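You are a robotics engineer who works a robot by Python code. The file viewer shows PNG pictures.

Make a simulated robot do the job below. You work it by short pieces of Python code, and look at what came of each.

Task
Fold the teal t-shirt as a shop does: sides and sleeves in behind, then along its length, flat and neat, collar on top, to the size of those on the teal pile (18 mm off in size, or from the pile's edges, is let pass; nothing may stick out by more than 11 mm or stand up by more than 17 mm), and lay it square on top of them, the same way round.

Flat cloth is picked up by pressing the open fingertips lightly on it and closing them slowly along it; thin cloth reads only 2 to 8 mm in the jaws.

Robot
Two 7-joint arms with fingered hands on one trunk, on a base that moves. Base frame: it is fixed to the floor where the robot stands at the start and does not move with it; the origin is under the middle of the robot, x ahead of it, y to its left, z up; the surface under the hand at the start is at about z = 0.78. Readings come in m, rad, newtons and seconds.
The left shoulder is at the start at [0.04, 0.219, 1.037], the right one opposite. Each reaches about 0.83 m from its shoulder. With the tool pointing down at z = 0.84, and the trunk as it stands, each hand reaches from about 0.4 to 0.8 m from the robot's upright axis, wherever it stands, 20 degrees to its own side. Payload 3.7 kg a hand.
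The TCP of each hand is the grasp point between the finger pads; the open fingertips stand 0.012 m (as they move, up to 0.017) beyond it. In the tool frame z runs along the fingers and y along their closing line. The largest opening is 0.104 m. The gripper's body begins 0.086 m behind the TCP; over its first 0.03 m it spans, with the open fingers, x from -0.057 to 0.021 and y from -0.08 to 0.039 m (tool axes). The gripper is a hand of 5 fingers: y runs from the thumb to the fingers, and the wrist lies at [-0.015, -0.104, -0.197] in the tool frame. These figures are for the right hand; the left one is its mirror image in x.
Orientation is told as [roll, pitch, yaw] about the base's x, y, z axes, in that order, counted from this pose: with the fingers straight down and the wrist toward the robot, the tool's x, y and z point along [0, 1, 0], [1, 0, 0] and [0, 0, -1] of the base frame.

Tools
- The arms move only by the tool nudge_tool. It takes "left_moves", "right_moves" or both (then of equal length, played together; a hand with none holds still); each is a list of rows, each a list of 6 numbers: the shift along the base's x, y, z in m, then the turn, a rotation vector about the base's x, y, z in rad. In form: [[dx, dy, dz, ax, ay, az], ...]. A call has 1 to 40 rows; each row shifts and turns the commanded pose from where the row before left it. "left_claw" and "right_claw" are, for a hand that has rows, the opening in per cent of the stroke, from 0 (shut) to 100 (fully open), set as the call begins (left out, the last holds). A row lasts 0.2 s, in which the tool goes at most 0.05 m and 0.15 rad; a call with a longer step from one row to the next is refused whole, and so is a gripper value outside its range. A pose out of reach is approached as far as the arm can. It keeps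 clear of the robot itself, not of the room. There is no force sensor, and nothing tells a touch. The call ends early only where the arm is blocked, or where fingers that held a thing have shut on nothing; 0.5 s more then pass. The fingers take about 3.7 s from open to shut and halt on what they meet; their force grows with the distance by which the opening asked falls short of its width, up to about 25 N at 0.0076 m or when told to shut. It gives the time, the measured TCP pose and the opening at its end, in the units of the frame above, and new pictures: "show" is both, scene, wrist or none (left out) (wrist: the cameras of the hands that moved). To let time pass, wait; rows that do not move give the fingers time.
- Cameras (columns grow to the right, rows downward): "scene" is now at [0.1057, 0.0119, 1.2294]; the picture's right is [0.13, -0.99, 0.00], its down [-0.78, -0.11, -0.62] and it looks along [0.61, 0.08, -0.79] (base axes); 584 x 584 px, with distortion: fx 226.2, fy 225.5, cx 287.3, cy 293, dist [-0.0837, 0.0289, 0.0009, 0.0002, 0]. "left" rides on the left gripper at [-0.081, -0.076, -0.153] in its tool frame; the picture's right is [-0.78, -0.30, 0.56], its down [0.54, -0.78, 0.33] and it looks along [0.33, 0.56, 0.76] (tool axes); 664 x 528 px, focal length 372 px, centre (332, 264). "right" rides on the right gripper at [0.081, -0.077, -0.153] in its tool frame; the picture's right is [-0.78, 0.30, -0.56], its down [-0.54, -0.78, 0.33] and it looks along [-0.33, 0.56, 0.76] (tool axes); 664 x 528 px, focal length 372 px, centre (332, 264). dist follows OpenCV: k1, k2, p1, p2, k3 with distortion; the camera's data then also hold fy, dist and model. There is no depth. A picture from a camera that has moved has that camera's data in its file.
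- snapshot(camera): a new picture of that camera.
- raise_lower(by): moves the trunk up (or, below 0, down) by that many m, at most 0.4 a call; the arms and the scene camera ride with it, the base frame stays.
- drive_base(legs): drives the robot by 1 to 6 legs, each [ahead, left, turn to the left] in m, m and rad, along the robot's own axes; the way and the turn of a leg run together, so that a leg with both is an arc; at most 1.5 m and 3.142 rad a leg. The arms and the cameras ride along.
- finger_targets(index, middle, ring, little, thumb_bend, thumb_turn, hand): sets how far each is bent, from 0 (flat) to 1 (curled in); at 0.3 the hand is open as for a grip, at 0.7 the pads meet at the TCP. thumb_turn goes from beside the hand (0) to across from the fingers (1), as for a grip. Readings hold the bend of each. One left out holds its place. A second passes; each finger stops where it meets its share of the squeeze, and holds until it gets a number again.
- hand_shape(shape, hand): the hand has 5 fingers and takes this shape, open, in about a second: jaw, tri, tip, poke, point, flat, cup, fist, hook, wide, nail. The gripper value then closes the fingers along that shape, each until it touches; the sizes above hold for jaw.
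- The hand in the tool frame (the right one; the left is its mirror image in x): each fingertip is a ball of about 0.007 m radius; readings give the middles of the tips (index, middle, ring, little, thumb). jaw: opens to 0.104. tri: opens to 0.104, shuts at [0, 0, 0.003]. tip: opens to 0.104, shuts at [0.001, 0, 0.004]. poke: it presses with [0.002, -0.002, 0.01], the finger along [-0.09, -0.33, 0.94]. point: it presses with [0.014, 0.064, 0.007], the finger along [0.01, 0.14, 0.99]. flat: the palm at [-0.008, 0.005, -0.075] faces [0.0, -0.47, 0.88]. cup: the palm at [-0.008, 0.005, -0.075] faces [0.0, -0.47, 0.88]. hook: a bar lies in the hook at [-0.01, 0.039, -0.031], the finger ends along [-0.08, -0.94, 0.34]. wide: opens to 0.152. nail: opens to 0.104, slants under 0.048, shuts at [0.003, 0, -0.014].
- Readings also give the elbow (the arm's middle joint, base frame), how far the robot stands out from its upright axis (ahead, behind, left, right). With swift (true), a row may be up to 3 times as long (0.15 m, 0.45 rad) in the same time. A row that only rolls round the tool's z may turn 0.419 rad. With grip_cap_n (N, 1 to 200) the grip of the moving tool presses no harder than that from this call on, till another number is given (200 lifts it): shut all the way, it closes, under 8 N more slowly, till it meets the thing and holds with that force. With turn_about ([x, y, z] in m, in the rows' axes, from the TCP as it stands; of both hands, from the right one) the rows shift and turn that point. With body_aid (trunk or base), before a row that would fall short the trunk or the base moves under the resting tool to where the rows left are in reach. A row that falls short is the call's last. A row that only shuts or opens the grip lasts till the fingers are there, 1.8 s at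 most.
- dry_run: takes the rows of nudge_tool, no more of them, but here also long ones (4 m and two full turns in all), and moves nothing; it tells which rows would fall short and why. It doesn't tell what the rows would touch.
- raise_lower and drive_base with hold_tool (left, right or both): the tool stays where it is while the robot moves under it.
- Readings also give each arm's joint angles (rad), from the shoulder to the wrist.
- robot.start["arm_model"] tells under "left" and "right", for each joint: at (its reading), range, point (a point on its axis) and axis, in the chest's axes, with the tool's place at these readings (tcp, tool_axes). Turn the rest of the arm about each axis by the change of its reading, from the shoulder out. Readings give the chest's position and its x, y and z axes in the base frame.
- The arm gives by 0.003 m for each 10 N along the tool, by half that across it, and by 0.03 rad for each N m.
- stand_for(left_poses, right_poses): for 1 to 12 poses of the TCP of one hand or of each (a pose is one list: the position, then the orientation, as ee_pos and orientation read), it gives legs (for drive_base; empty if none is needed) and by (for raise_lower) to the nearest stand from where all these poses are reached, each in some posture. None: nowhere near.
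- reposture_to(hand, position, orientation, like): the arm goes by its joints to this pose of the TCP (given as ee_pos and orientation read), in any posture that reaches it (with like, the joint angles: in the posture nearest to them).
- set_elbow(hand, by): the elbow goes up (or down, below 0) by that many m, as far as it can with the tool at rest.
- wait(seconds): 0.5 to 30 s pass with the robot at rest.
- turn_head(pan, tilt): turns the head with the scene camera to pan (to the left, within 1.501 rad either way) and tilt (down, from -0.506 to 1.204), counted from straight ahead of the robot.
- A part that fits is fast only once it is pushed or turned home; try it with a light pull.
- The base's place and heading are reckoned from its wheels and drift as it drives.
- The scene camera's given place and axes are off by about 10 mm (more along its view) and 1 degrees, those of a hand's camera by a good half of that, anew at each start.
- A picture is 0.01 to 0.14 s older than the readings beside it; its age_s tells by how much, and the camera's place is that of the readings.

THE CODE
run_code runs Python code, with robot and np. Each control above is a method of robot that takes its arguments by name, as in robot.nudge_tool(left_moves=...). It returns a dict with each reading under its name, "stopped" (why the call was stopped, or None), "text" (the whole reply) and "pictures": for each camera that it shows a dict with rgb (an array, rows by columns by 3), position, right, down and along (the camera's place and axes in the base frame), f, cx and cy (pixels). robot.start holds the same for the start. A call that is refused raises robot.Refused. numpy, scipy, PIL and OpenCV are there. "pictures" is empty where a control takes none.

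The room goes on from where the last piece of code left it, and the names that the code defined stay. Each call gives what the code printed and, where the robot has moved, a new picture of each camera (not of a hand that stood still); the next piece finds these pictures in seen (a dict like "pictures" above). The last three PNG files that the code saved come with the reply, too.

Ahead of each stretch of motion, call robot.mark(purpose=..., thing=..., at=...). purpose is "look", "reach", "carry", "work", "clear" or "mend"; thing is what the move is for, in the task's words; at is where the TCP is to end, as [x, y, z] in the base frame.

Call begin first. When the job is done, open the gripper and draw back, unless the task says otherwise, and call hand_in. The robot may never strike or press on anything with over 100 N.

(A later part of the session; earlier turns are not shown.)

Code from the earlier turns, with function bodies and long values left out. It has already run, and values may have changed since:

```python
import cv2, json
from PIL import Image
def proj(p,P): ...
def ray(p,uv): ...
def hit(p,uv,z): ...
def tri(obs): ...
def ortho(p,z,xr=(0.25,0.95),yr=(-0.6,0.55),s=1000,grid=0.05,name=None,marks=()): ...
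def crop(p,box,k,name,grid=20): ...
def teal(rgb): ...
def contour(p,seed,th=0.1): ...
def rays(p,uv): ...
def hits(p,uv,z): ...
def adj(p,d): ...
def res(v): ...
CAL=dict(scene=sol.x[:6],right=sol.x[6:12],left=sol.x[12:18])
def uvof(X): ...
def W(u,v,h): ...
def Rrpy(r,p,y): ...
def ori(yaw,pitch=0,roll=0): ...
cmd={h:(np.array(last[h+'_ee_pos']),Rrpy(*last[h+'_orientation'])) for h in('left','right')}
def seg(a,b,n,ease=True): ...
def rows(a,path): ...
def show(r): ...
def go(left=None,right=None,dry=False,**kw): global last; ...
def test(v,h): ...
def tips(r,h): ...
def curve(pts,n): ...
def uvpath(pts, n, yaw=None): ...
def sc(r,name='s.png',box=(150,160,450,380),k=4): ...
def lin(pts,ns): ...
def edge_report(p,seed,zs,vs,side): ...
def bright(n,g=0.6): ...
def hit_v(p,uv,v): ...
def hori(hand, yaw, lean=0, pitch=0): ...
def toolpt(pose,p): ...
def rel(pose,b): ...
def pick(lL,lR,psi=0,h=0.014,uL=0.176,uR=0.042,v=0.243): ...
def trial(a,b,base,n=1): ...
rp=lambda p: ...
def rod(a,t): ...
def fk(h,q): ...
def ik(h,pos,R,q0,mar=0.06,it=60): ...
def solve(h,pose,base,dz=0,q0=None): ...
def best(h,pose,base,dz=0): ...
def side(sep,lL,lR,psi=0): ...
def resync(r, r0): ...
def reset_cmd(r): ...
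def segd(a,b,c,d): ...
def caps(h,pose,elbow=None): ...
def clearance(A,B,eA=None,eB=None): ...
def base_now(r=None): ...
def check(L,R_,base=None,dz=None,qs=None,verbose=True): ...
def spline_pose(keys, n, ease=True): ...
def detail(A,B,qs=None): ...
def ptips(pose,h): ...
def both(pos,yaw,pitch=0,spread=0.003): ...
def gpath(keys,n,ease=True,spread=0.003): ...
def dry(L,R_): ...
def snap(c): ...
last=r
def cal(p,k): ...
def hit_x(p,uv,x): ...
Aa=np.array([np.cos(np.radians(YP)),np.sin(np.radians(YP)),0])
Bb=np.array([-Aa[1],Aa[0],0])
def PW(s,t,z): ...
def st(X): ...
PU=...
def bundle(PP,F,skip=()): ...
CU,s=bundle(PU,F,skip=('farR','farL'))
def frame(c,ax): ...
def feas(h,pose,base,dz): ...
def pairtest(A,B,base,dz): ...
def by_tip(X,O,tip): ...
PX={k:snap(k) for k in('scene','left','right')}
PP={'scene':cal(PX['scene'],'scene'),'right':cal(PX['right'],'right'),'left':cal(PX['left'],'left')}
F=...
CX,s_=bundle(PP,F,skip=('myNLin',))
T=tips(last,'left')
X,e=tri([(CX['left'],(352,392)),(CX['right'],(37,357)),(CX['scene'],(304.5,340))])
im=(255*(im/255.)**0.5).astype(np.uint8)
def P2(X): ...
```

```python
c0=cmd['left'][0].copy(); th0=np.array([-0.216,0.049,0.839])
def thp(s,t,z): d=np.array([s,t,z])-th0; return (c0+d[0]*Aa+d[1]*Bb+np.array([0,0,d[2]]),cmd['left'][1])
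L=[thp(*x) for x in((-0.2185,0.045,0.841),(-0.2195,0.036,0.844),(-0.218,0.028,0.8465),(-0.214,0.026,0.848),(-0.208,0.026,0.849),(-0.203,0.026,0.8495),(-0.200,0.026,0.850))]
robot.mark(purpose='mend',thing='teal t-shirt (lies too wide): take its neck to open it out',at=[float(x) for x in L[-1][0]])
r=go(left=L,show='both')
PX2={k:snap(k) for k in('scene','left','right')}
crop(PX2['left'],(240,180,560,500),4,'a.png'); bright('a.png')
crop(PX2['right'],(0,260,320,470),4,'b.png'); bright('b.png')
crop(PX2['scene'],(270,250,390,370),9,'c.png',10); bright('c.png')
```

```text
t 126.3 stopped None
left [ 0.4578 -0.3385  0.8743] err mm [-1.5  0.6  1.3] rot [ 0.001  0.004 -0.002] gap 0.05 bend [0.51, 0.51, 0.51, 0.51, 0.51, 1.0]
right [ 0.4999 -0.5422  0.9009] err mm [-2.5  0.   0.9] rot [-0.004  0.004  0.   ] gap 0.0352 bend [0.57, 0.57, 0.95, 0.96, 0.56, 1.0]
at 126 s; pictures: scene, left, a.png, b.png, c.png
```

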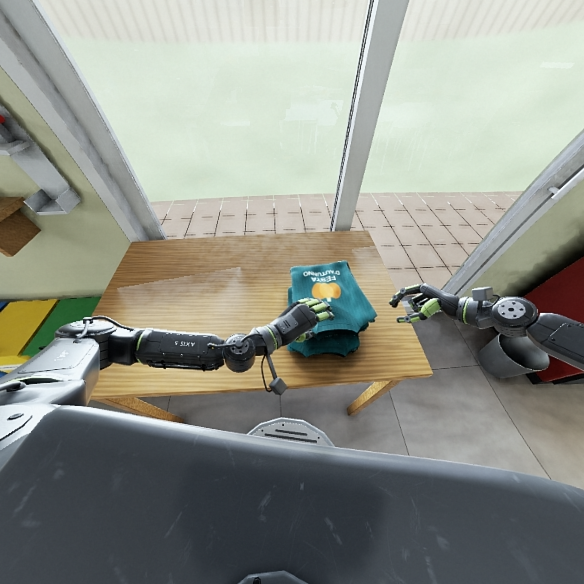

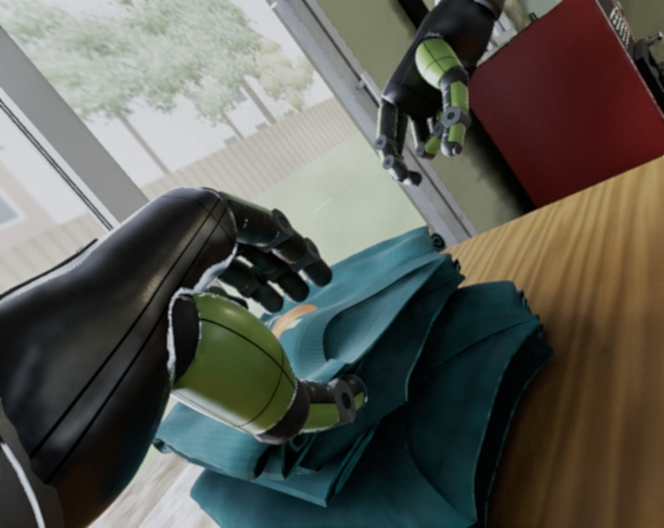

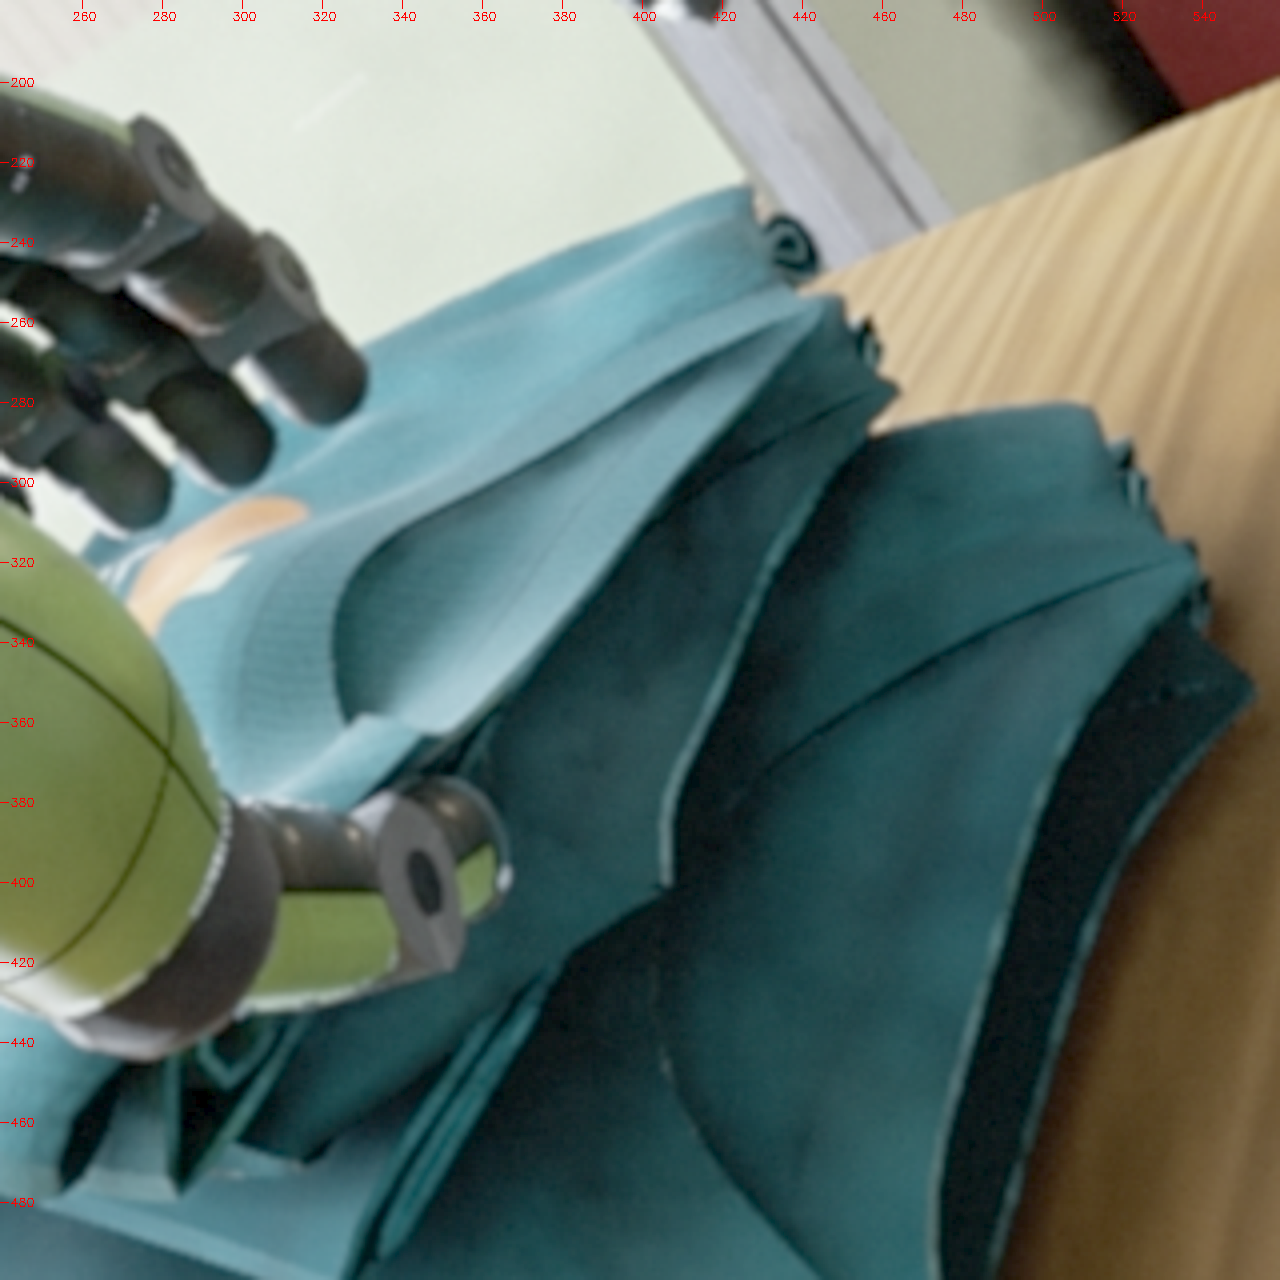

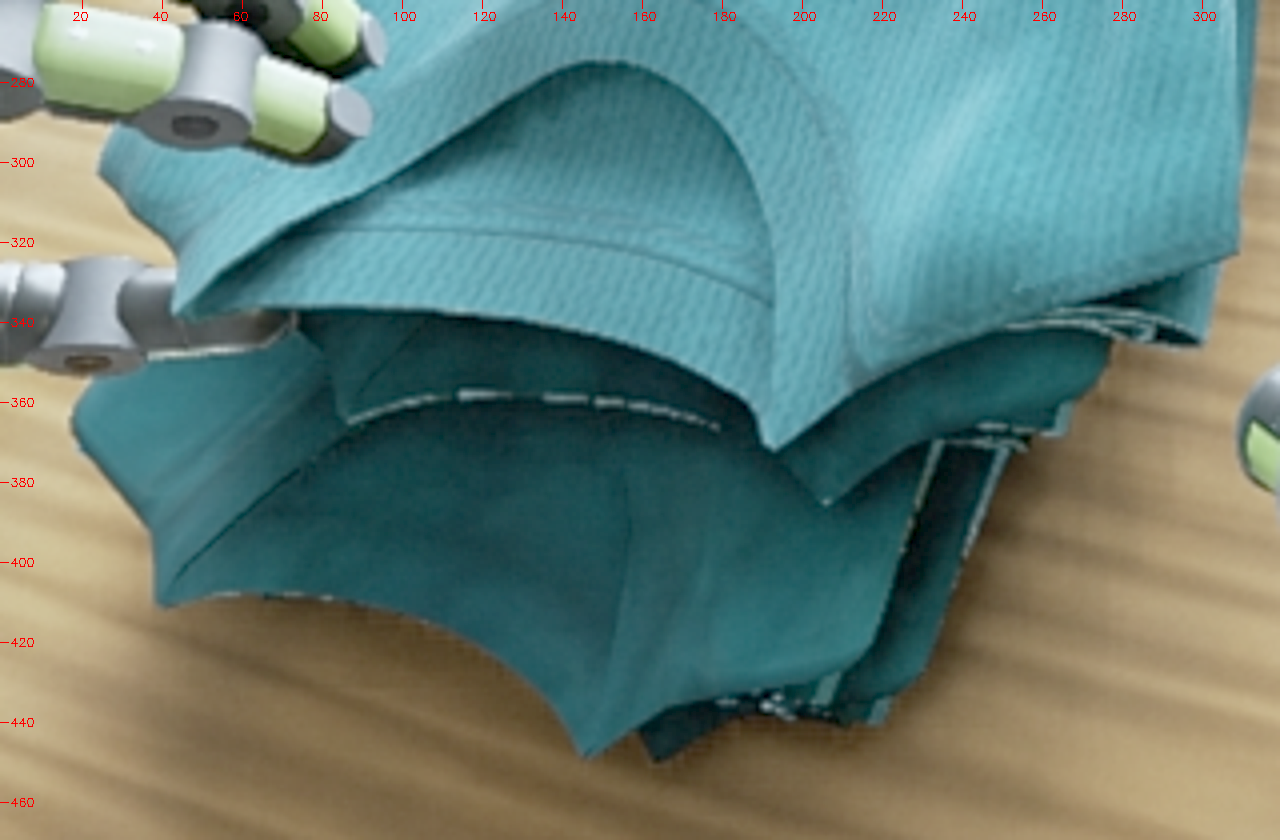

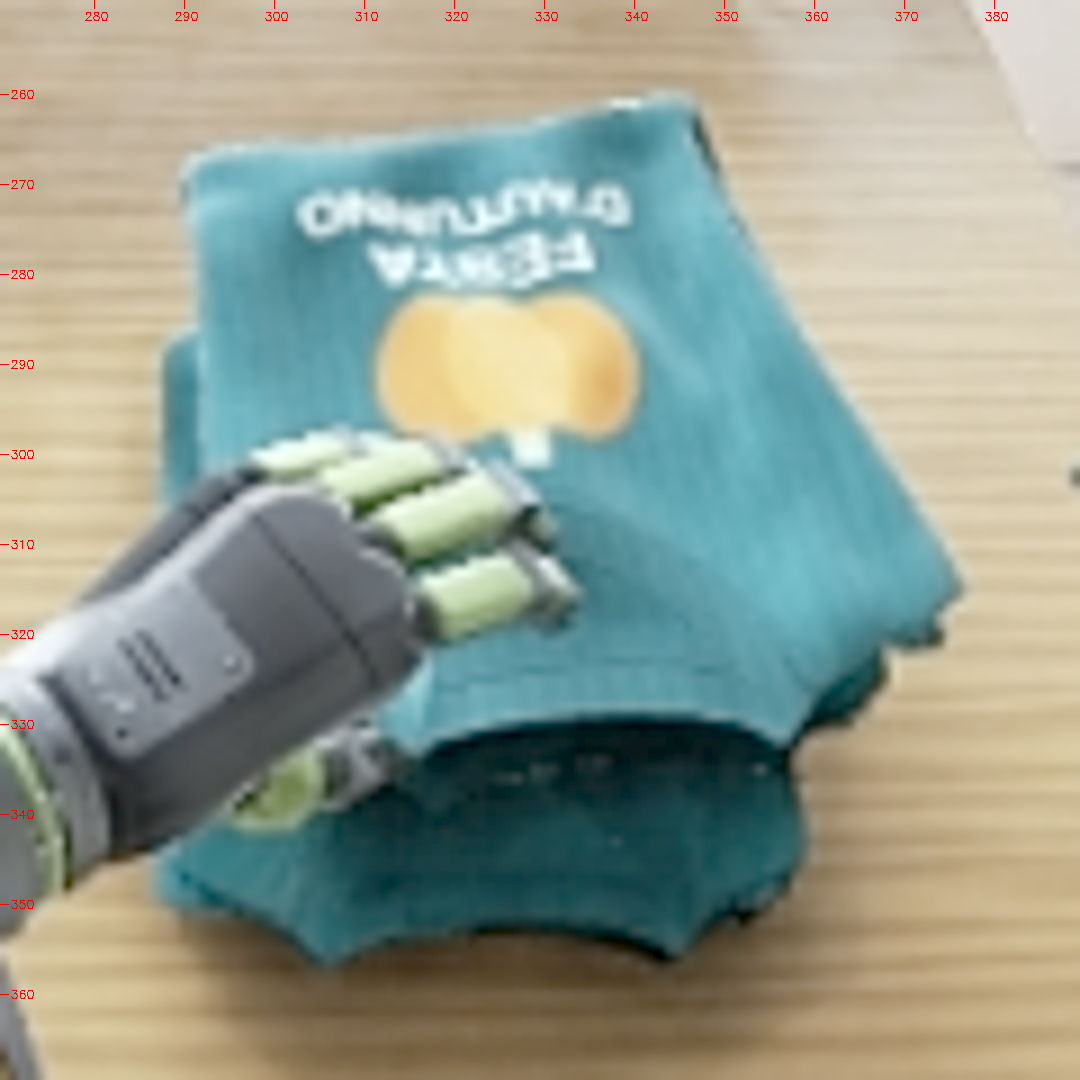

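```python
PP={k:cal(PX2[k],k) for k in PX2}
F={'myNL':{'left':(345,363),'right':(44,338.5)},
   'myNR':{'left':(443,255),'right':(193,372),'scene':(357,332.5)},
   'p3NL':{'left':(406,401),'right':(86.5,365.5)},
   'p3NR':{'left':(463,277),'right':(206,385)},
   'p2NL':{'right':(39.5,411),'scene':(306,357)},
   'p2NR':{'left':(539,321),'right':(146,449),'scene':(345,356.5)},
   'p1NR':{'left':(553,351),'right':(163,450)},
   'myRsh':{'left':(426,226),'right':(308,322),'scene':(376.5,314.5)},
   'myNLin':{'left':(326,360),'right':(70,315)},
   }
CX2,s_=bundle(PP,F,skip=('myNLin','myNL'))
for n in F:
    X,e=tri([(CX2[k],uv) for k,uv in F[n].items()]); print(n,st(X).round(4),round(X[2],4),np.round(np.array(e)*1000,1))
T=tips(last,'left'); print(st(T).round(4),T[:,2].round(4))
X,e=tri([(CX2['left'],(352,391)),(CX2['right'],(63,337))]); print('thumb',st(X),X[2],e)
```

```text
myNL [-0.2081  0.0244] 0.8642 [0.1 0.1]
myNR [-0.1987 -0.0904] 0.851 [1.  0.3 0.7]
p3NL [-0.211   0.0132] 0.8288 [0.2 0.2]
p3NR [-0.2001 -0.0914] 0.831 [0.2 0.2]
p2NL [-0.249  0.045] 0.811 [0.3 0.3]
p2NR [-0.2482 -0.0588] 0.8101 [0.1 0.6 0.7]
p1NR [-0.2447 -0.0584] 0.7899 [0.4 0.4]
myRsh [-0.1488 -0.1557] 0.8564 [0.9 0.6 1.5]
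myNLin [-0.1869  0.0197] 0.8635 [0.1 0.1]
[[-0.1871 -0.0123]
 [-0.1725 -0.0038]
 [-0.1603  0.0072]
 [-0.1505  0.0219]
 [-0.2074  0.0292]] [0.894  0.8942 0.8973 0.9069 0.8486]
thumb [-0.20065108  0.02700756] 0.8497861012559429 [0.0005798592031422943, 0.0005798592031424163]
at 126 s; pictures: none, as the robot has not moved
```

```python
c0=cmd['left'][0].copy()
def dp(s,t,z): return (c0+s*Aa+t*Bb+np.array([0,0,z]),cmd['left'][1])
L=[dp(*x) for x in((-0.001,0.002,0.003),(-0.001,0.004,0.005),(0,0.006,0.006),(0.001,0.007,0.006),(0.002,0.008,0.005),(0.003,0.008,0.005),(0.003,0.008,0.005),(0.003,0.008,0.005),(0.003,0.008,0.005),(0.003,0.008,0.005))]
r=go(left=L,left_claw=0,show='both')
PX3={k:snap(k) for k in('scene','left','right')}
crop(PX3['left'],(240,180,560,500),4,'a.png'); bright('a.png')
crop(PX3['right'],(0,240,320,470),4,'b.png'); bright('b.png')
crop(PX3['scene'],(270,250,390,370),9,'c.png',10); bright('c.png')
```

```text
t 128.8 stopped None
left [ 0.4601 -0.3299  0.8796] err mm [-1.4  1.   1.6] rot [ 0.001  0.004 -0.002] gap 0.0 bend [0.7, 0.71, 0.72, 0.71, 0.7, 1.0]
right [ 0.4999 -0.5423  0.901 ] err mm [-2.5 -0.1  1. ] rot [-0.004  0.004  0.   ] gap 0.0352 bend [0.57, 0.57, 0.95, 0.96, 0.56, 1.0]
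at 129 s; pictures: scene, left, a.png, b.png, c.png
```

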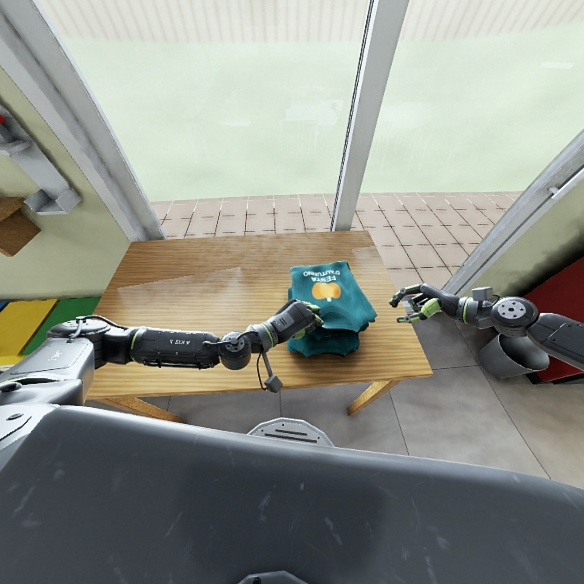

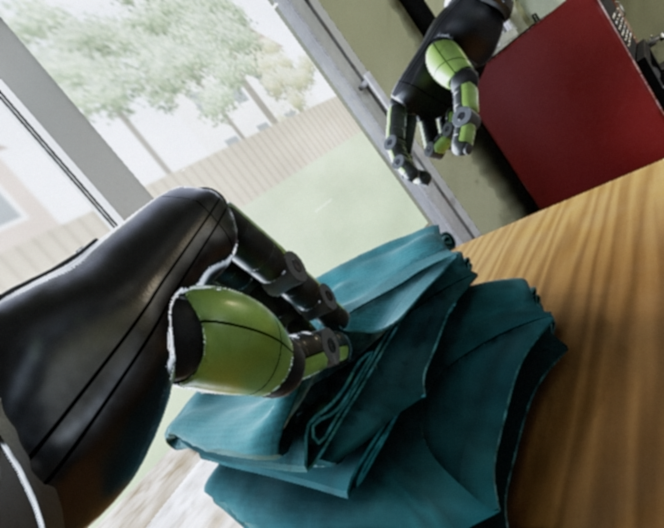

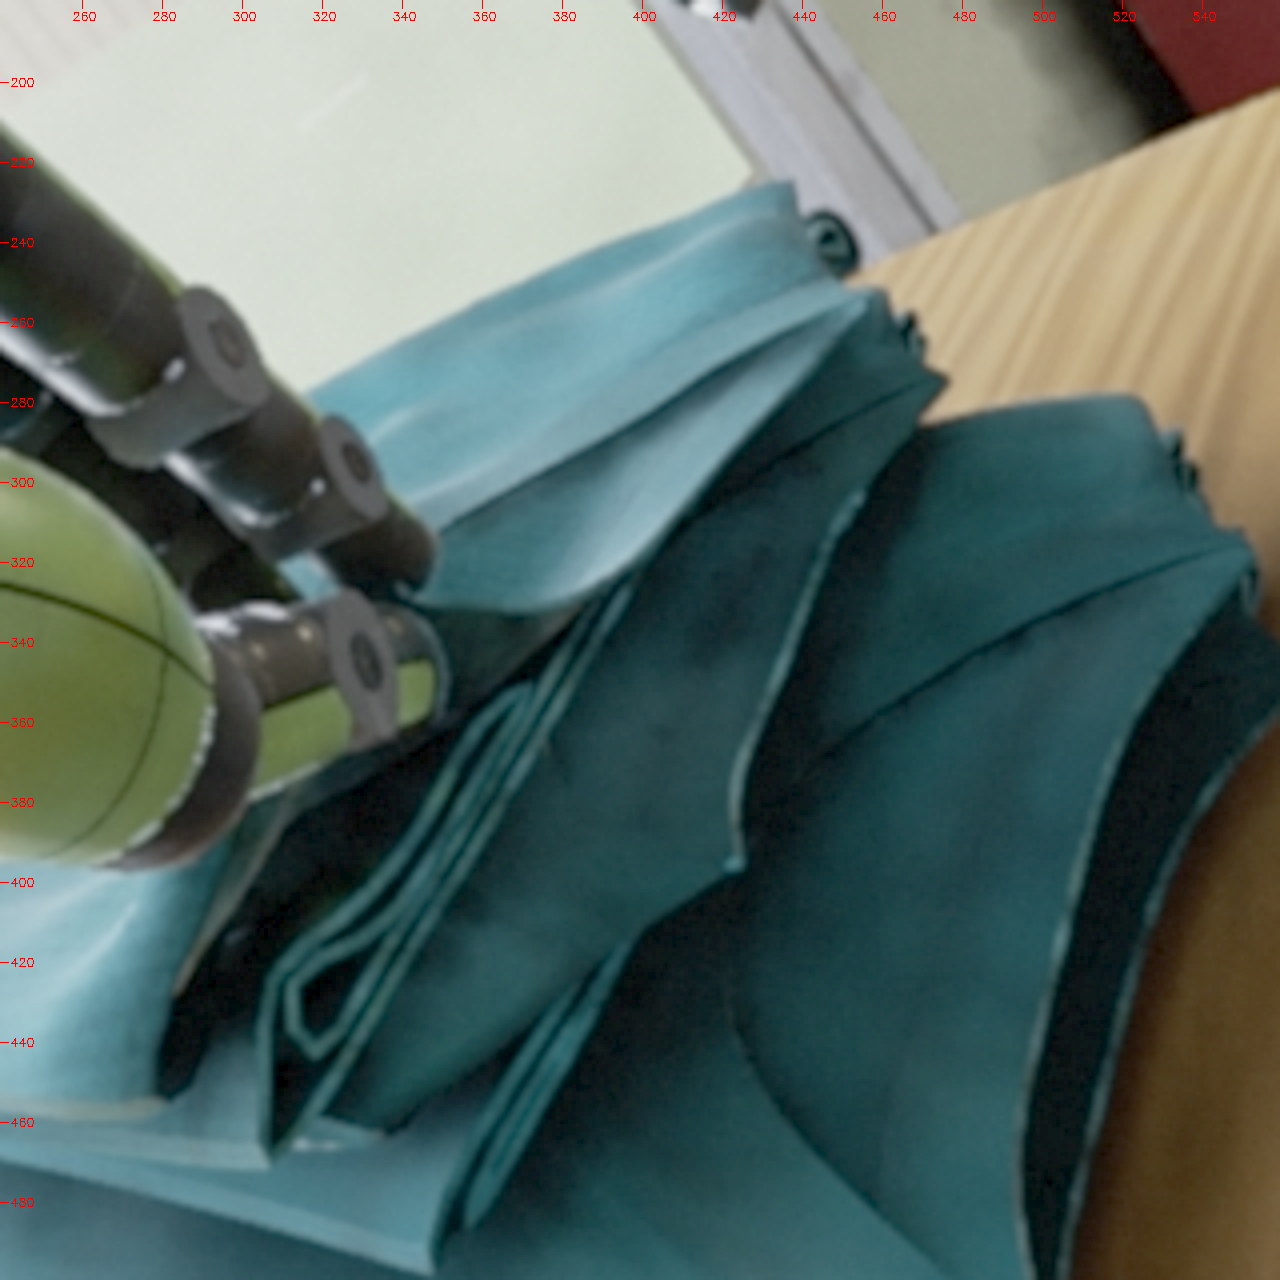

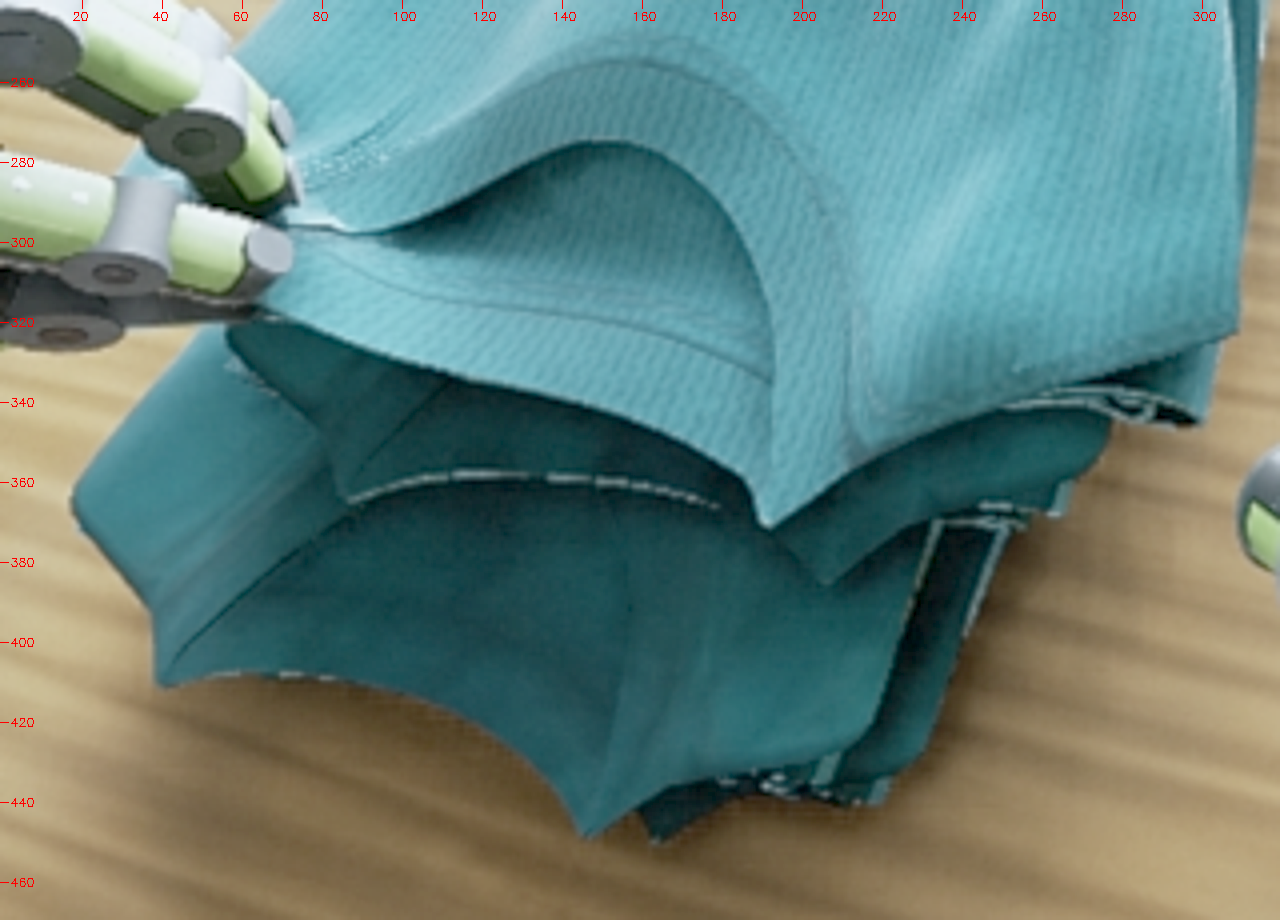

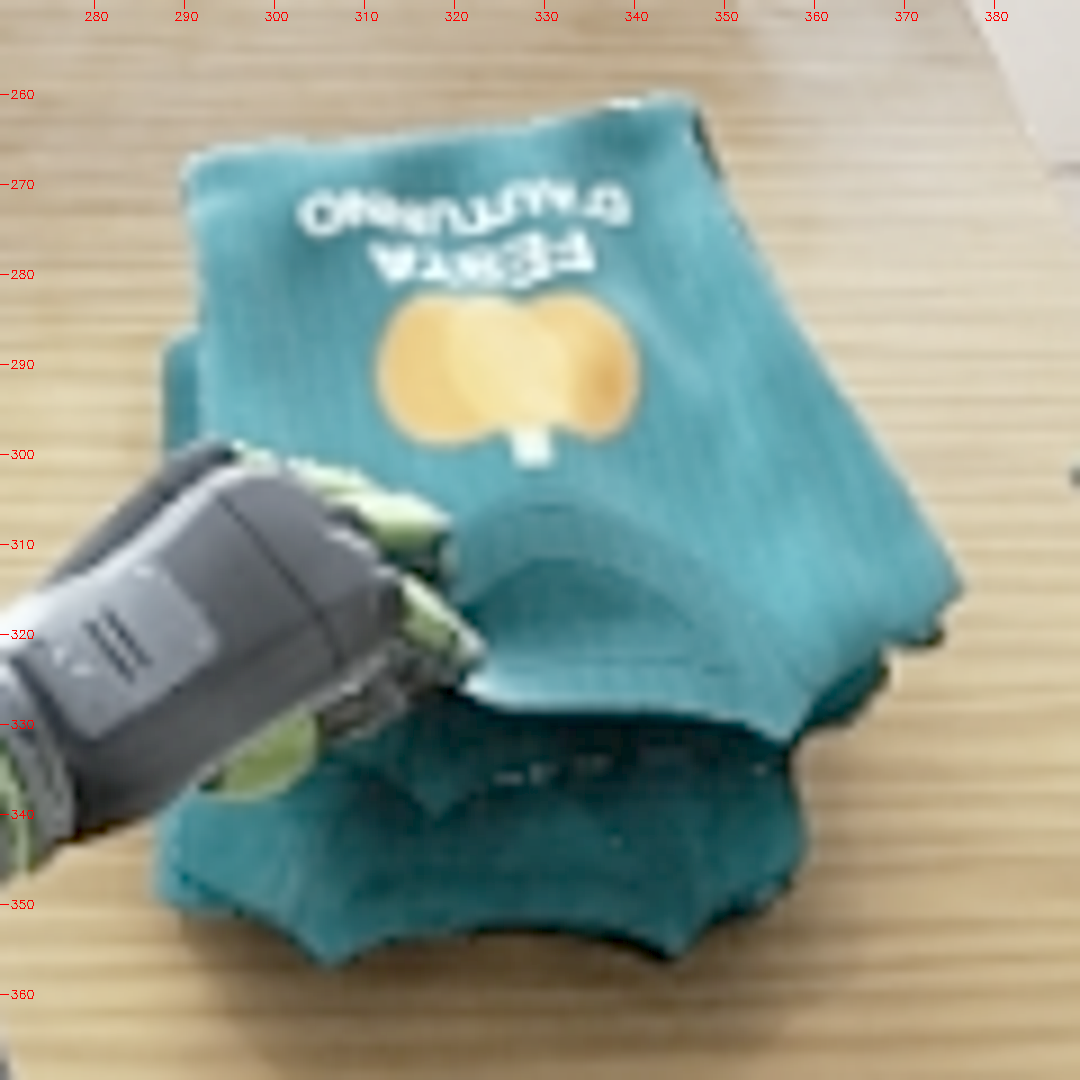

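```python
print(st(cmd['left'][0]),cmd['left'][0][2])
kl=[(0,cmd['left']),(0.3,(PW(-0.172,0.05,0.955),hori('left',-56,0,-43))),(0.65,(PW(-0.11,0.10,1.02),hori('left',-66,0,-38))),(1,(PW(-0.035,0.15,1.045),hori('left',-76,0,-33)))]
L=spline_pose(kl,11)
kr=[(0,cmd['right']),(0.35,(PW(-0.19,-0.19,0.925),hori('right',12,40,0))),(1,(PW(-0.215,-0.075,0.955),hori('right',40,15,0)))]
R_=spline_pose(kr,11)
check(L,R_); print(dry(L,R_))
for yaw in(5,30,50,70,95):
    for lean,pit in((0,0),(15,0),(15,-10)):
        B=(PW(-0.15,0.06,0.855),hori('right',yaw,lean,pit)); print(yaw,lean,pit,detail(L[-1],B)[:2])
```

```text
[-0.19150863  0.01916889] 0.8779558441227158
[(0, 0, 183), (0, 0, 189), (0, 0, 198), (0, 0, 212), (0, 0, 228), (0, 0, 242), (0, 0, 248), (0, 0, 243), (0, 0, 237), (0, 0, 229), (0, 0, 225)]
every row is in reach
5 0 0 ([(122, 'fing', 'palm'), (143, 'fing', 'fing'), (153, 'fing', 'wrist')], {'left': 0, 'right': 0})
5 15 0 ([(139, 'fing', 'palm'), (153, 'fing', 'fing'), (164, 'fing', 'cam')], {'left': 0, 'right': 0})
5 15 -10 ([(144, 'fing', 'palm'), (155, 'fing', 'fing'), (195, 'fing', 'cam')], {'left': 0, 'right': 0})
30 0 0 ([(113, 'fing', 'palm'), (138, 'fing', 'fing'), (158, 'fing', 'wrist')], {'left': 0, 'right': 0})
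30 15 0 ([(125, 'fing', 'palm'), (144, 'fing', 'fing'), (171, 'fing', 'wrist')], {'left': 0, 'right': 0})
30 15 -10 ([(132, 'fing', 'palm'), (147, 'fing', 'fing'), (186, 'palm', 'palm')], {'left': 0, 'right': 0})
50 0 0 ([(108, 'fing', 'palm'), (138, 'fing', 'fing'), (155, 'fing', 'wrist')], {'left': 0, 'right': 0})
50 15 0 ([(114, 'fing', 'palm'), (139, 'fing', 'fing'), (160, 'fing', 'wrist')], {'left': 0, 'right': 0})
50 15 -10 ([(122, 'fing', 'palm'), (143, 'fing', 'fing'), (177, 'palm', 'palm')], {'left': 0, 'right': 0})
70 0 0 ([(105, 'fing', 'palm'), (140, 'fing', 'fing'), (147, 'fing', 'wrist')], {'left': 0, 'right': 0})
70 15 0 ([(105, 'fing', 'palm'), (137, 'fing', 'fing'), (143, 'fing', 'wrist')], {'left': 0, 'right': 0})
70 15 -10 ([(112, 'fing', 'palm'), (140, 'fing', 'fing'), (168, 'palm', 'palm')], {'left': 0, 'right': 0})
95 0 0 ([(104, 'fing', 'palm'), (130, 'fing', 'wrist'), (147, 'fing', 'fing')], {'left': 0, 'right': 0})
95 15 0 ([(97, 'fing', 'palm'), (115, 'fing', 'wrist'), (132, 'fing', 'fore')], {'left': 0, 'right': 0})
95 15 -10 ([(103, 'fing', 'palm'), (140, 'fing', 'fing'), (140, 'fing', 'wrist')], {'left': 0, 'right': 0})
at 129 s; pictures: scene
```

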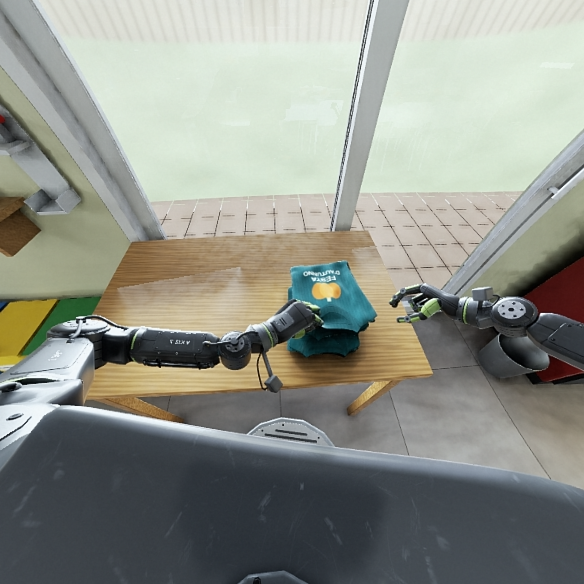

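```python
robot.mark(purpose='mend',thing='teal t-shirt: open the collar half to reach the hem',at=[float(x) for x in L[-1][0]])
r=go(left=L,right=R_,right_claw=48,show='both')
PY={k:snap(k) for k in('scene','left','right')}
Image.fromarray(PY['left']['rgb']).resize((1328,1056),Image.BICUBIC).save('a.png'); bright('a.png',0.7)
Image.fromarray(PY['right']['rgb']).resize((1328,1056),Image.BICUBIC).save('b.png'); bright('b.png',0.7)
crop(PY['scene'],(220,190,400,370),6,'c.png',10); bright('c.png')
```

```text
t 131.7 stopped None
left [ 0.6043 -0.1848  1.0462] err mm [-1.2  1.6  1.2] rot [ 0.002  0.    -0.001] gap 0.0 bend [0.7, 0.71, 0.72, 0.72, 0.7, 1.0]
right [ 0.4442 -0.4256  0.9568] err mm [-2.5  1.2  1.8] rot [-0.003 -0.002 -0.002] gap 0.0492 bend [0.51, 0.51, 0.95, 0.96, 0.52, 1.0]
at 132 s; pictures: scene, right, left, a.png, b.png, c.png
```

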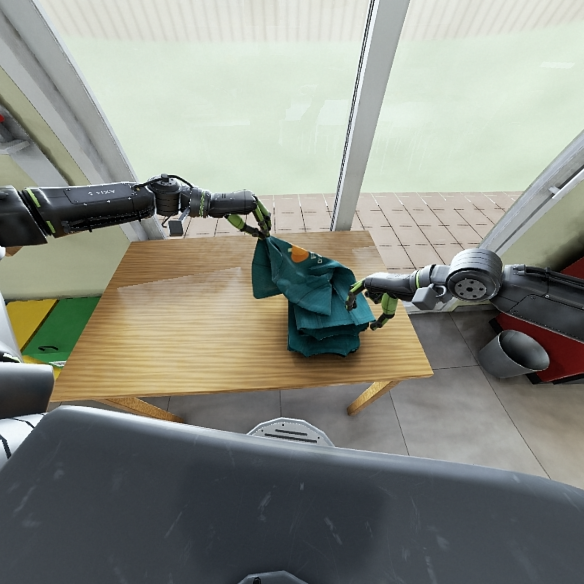

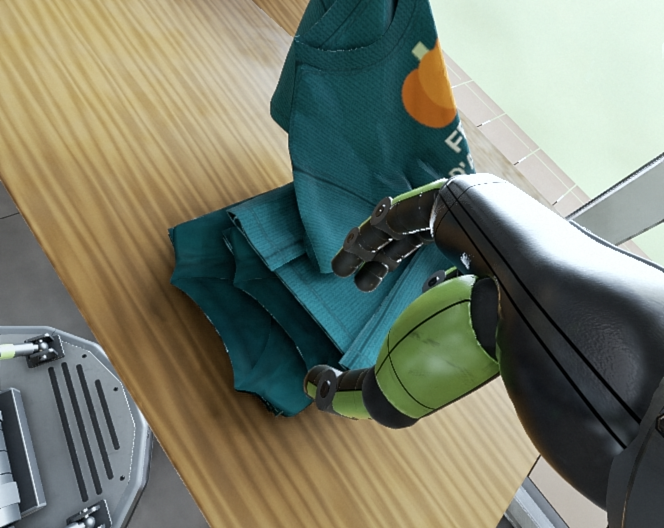

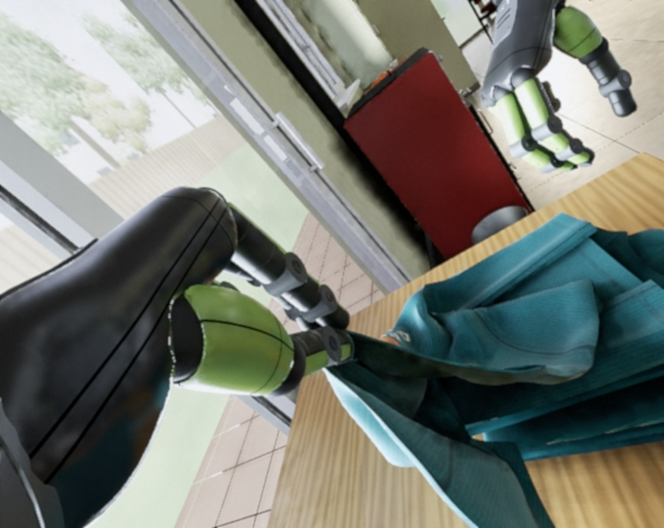

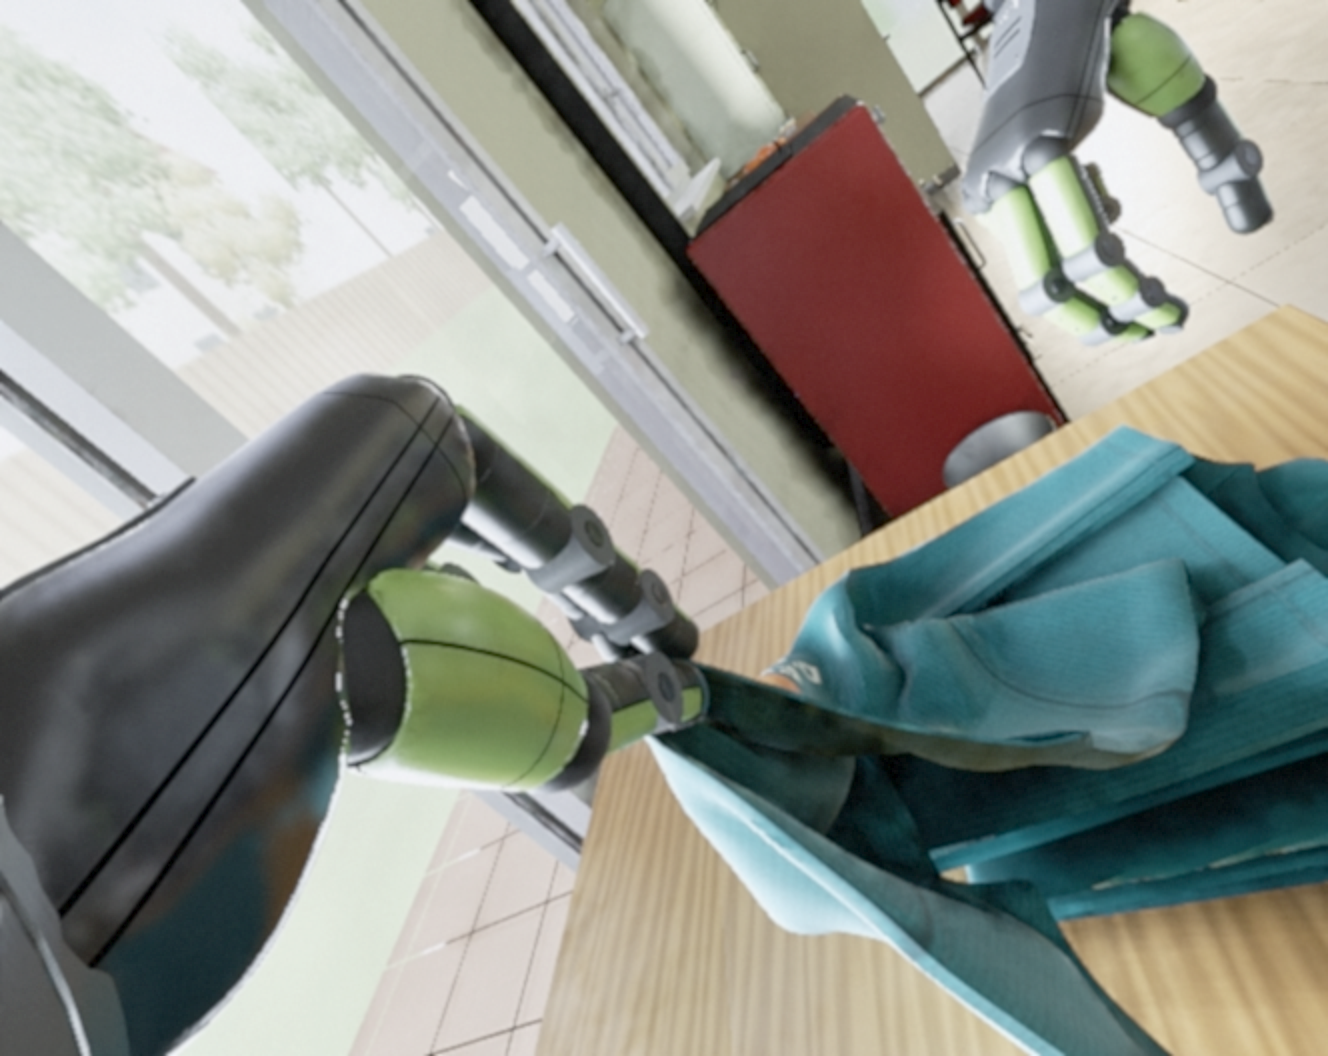

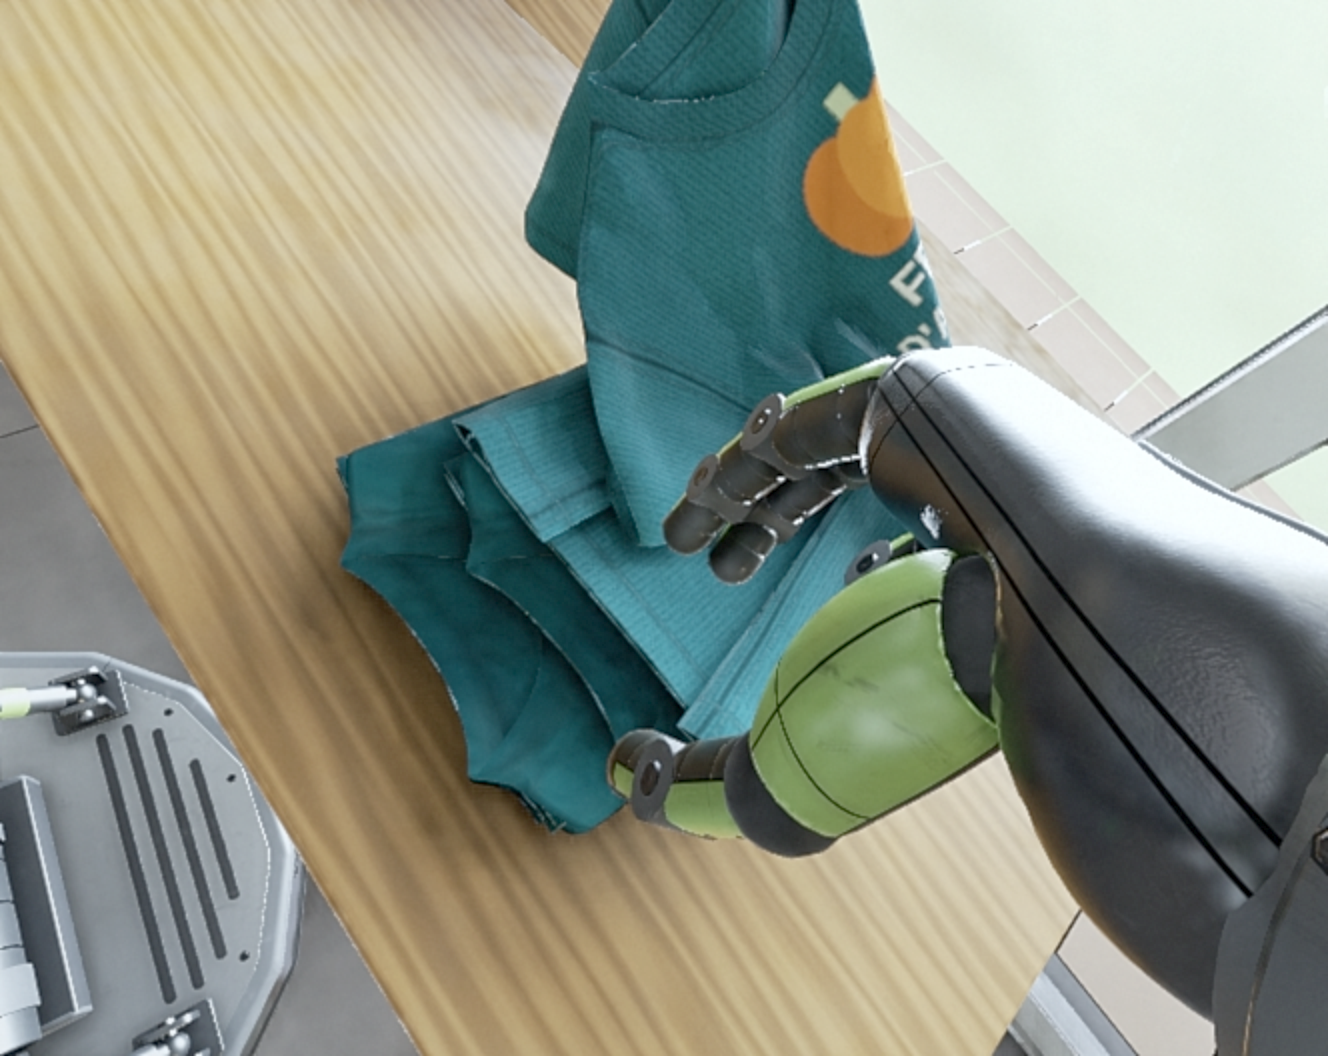

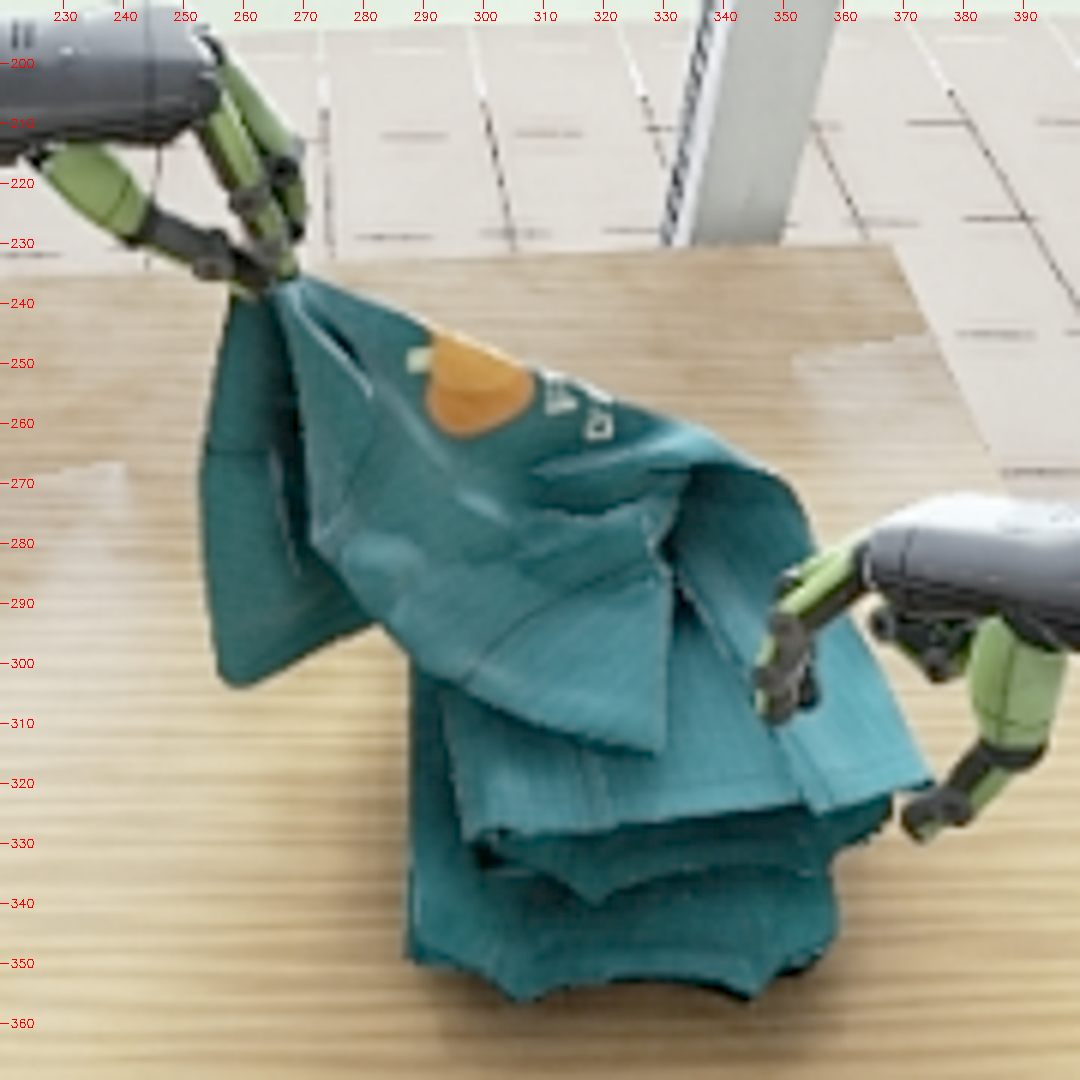

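```python
crop(PY['right'],(160,160,360,380),6,'a.png',10); bright('a.png')
crop(PY['left'],(480,190,664,400),6,'b.png',10); bright('b.png')
```

```text
at 132 s; pictures: a.png, b.png
```

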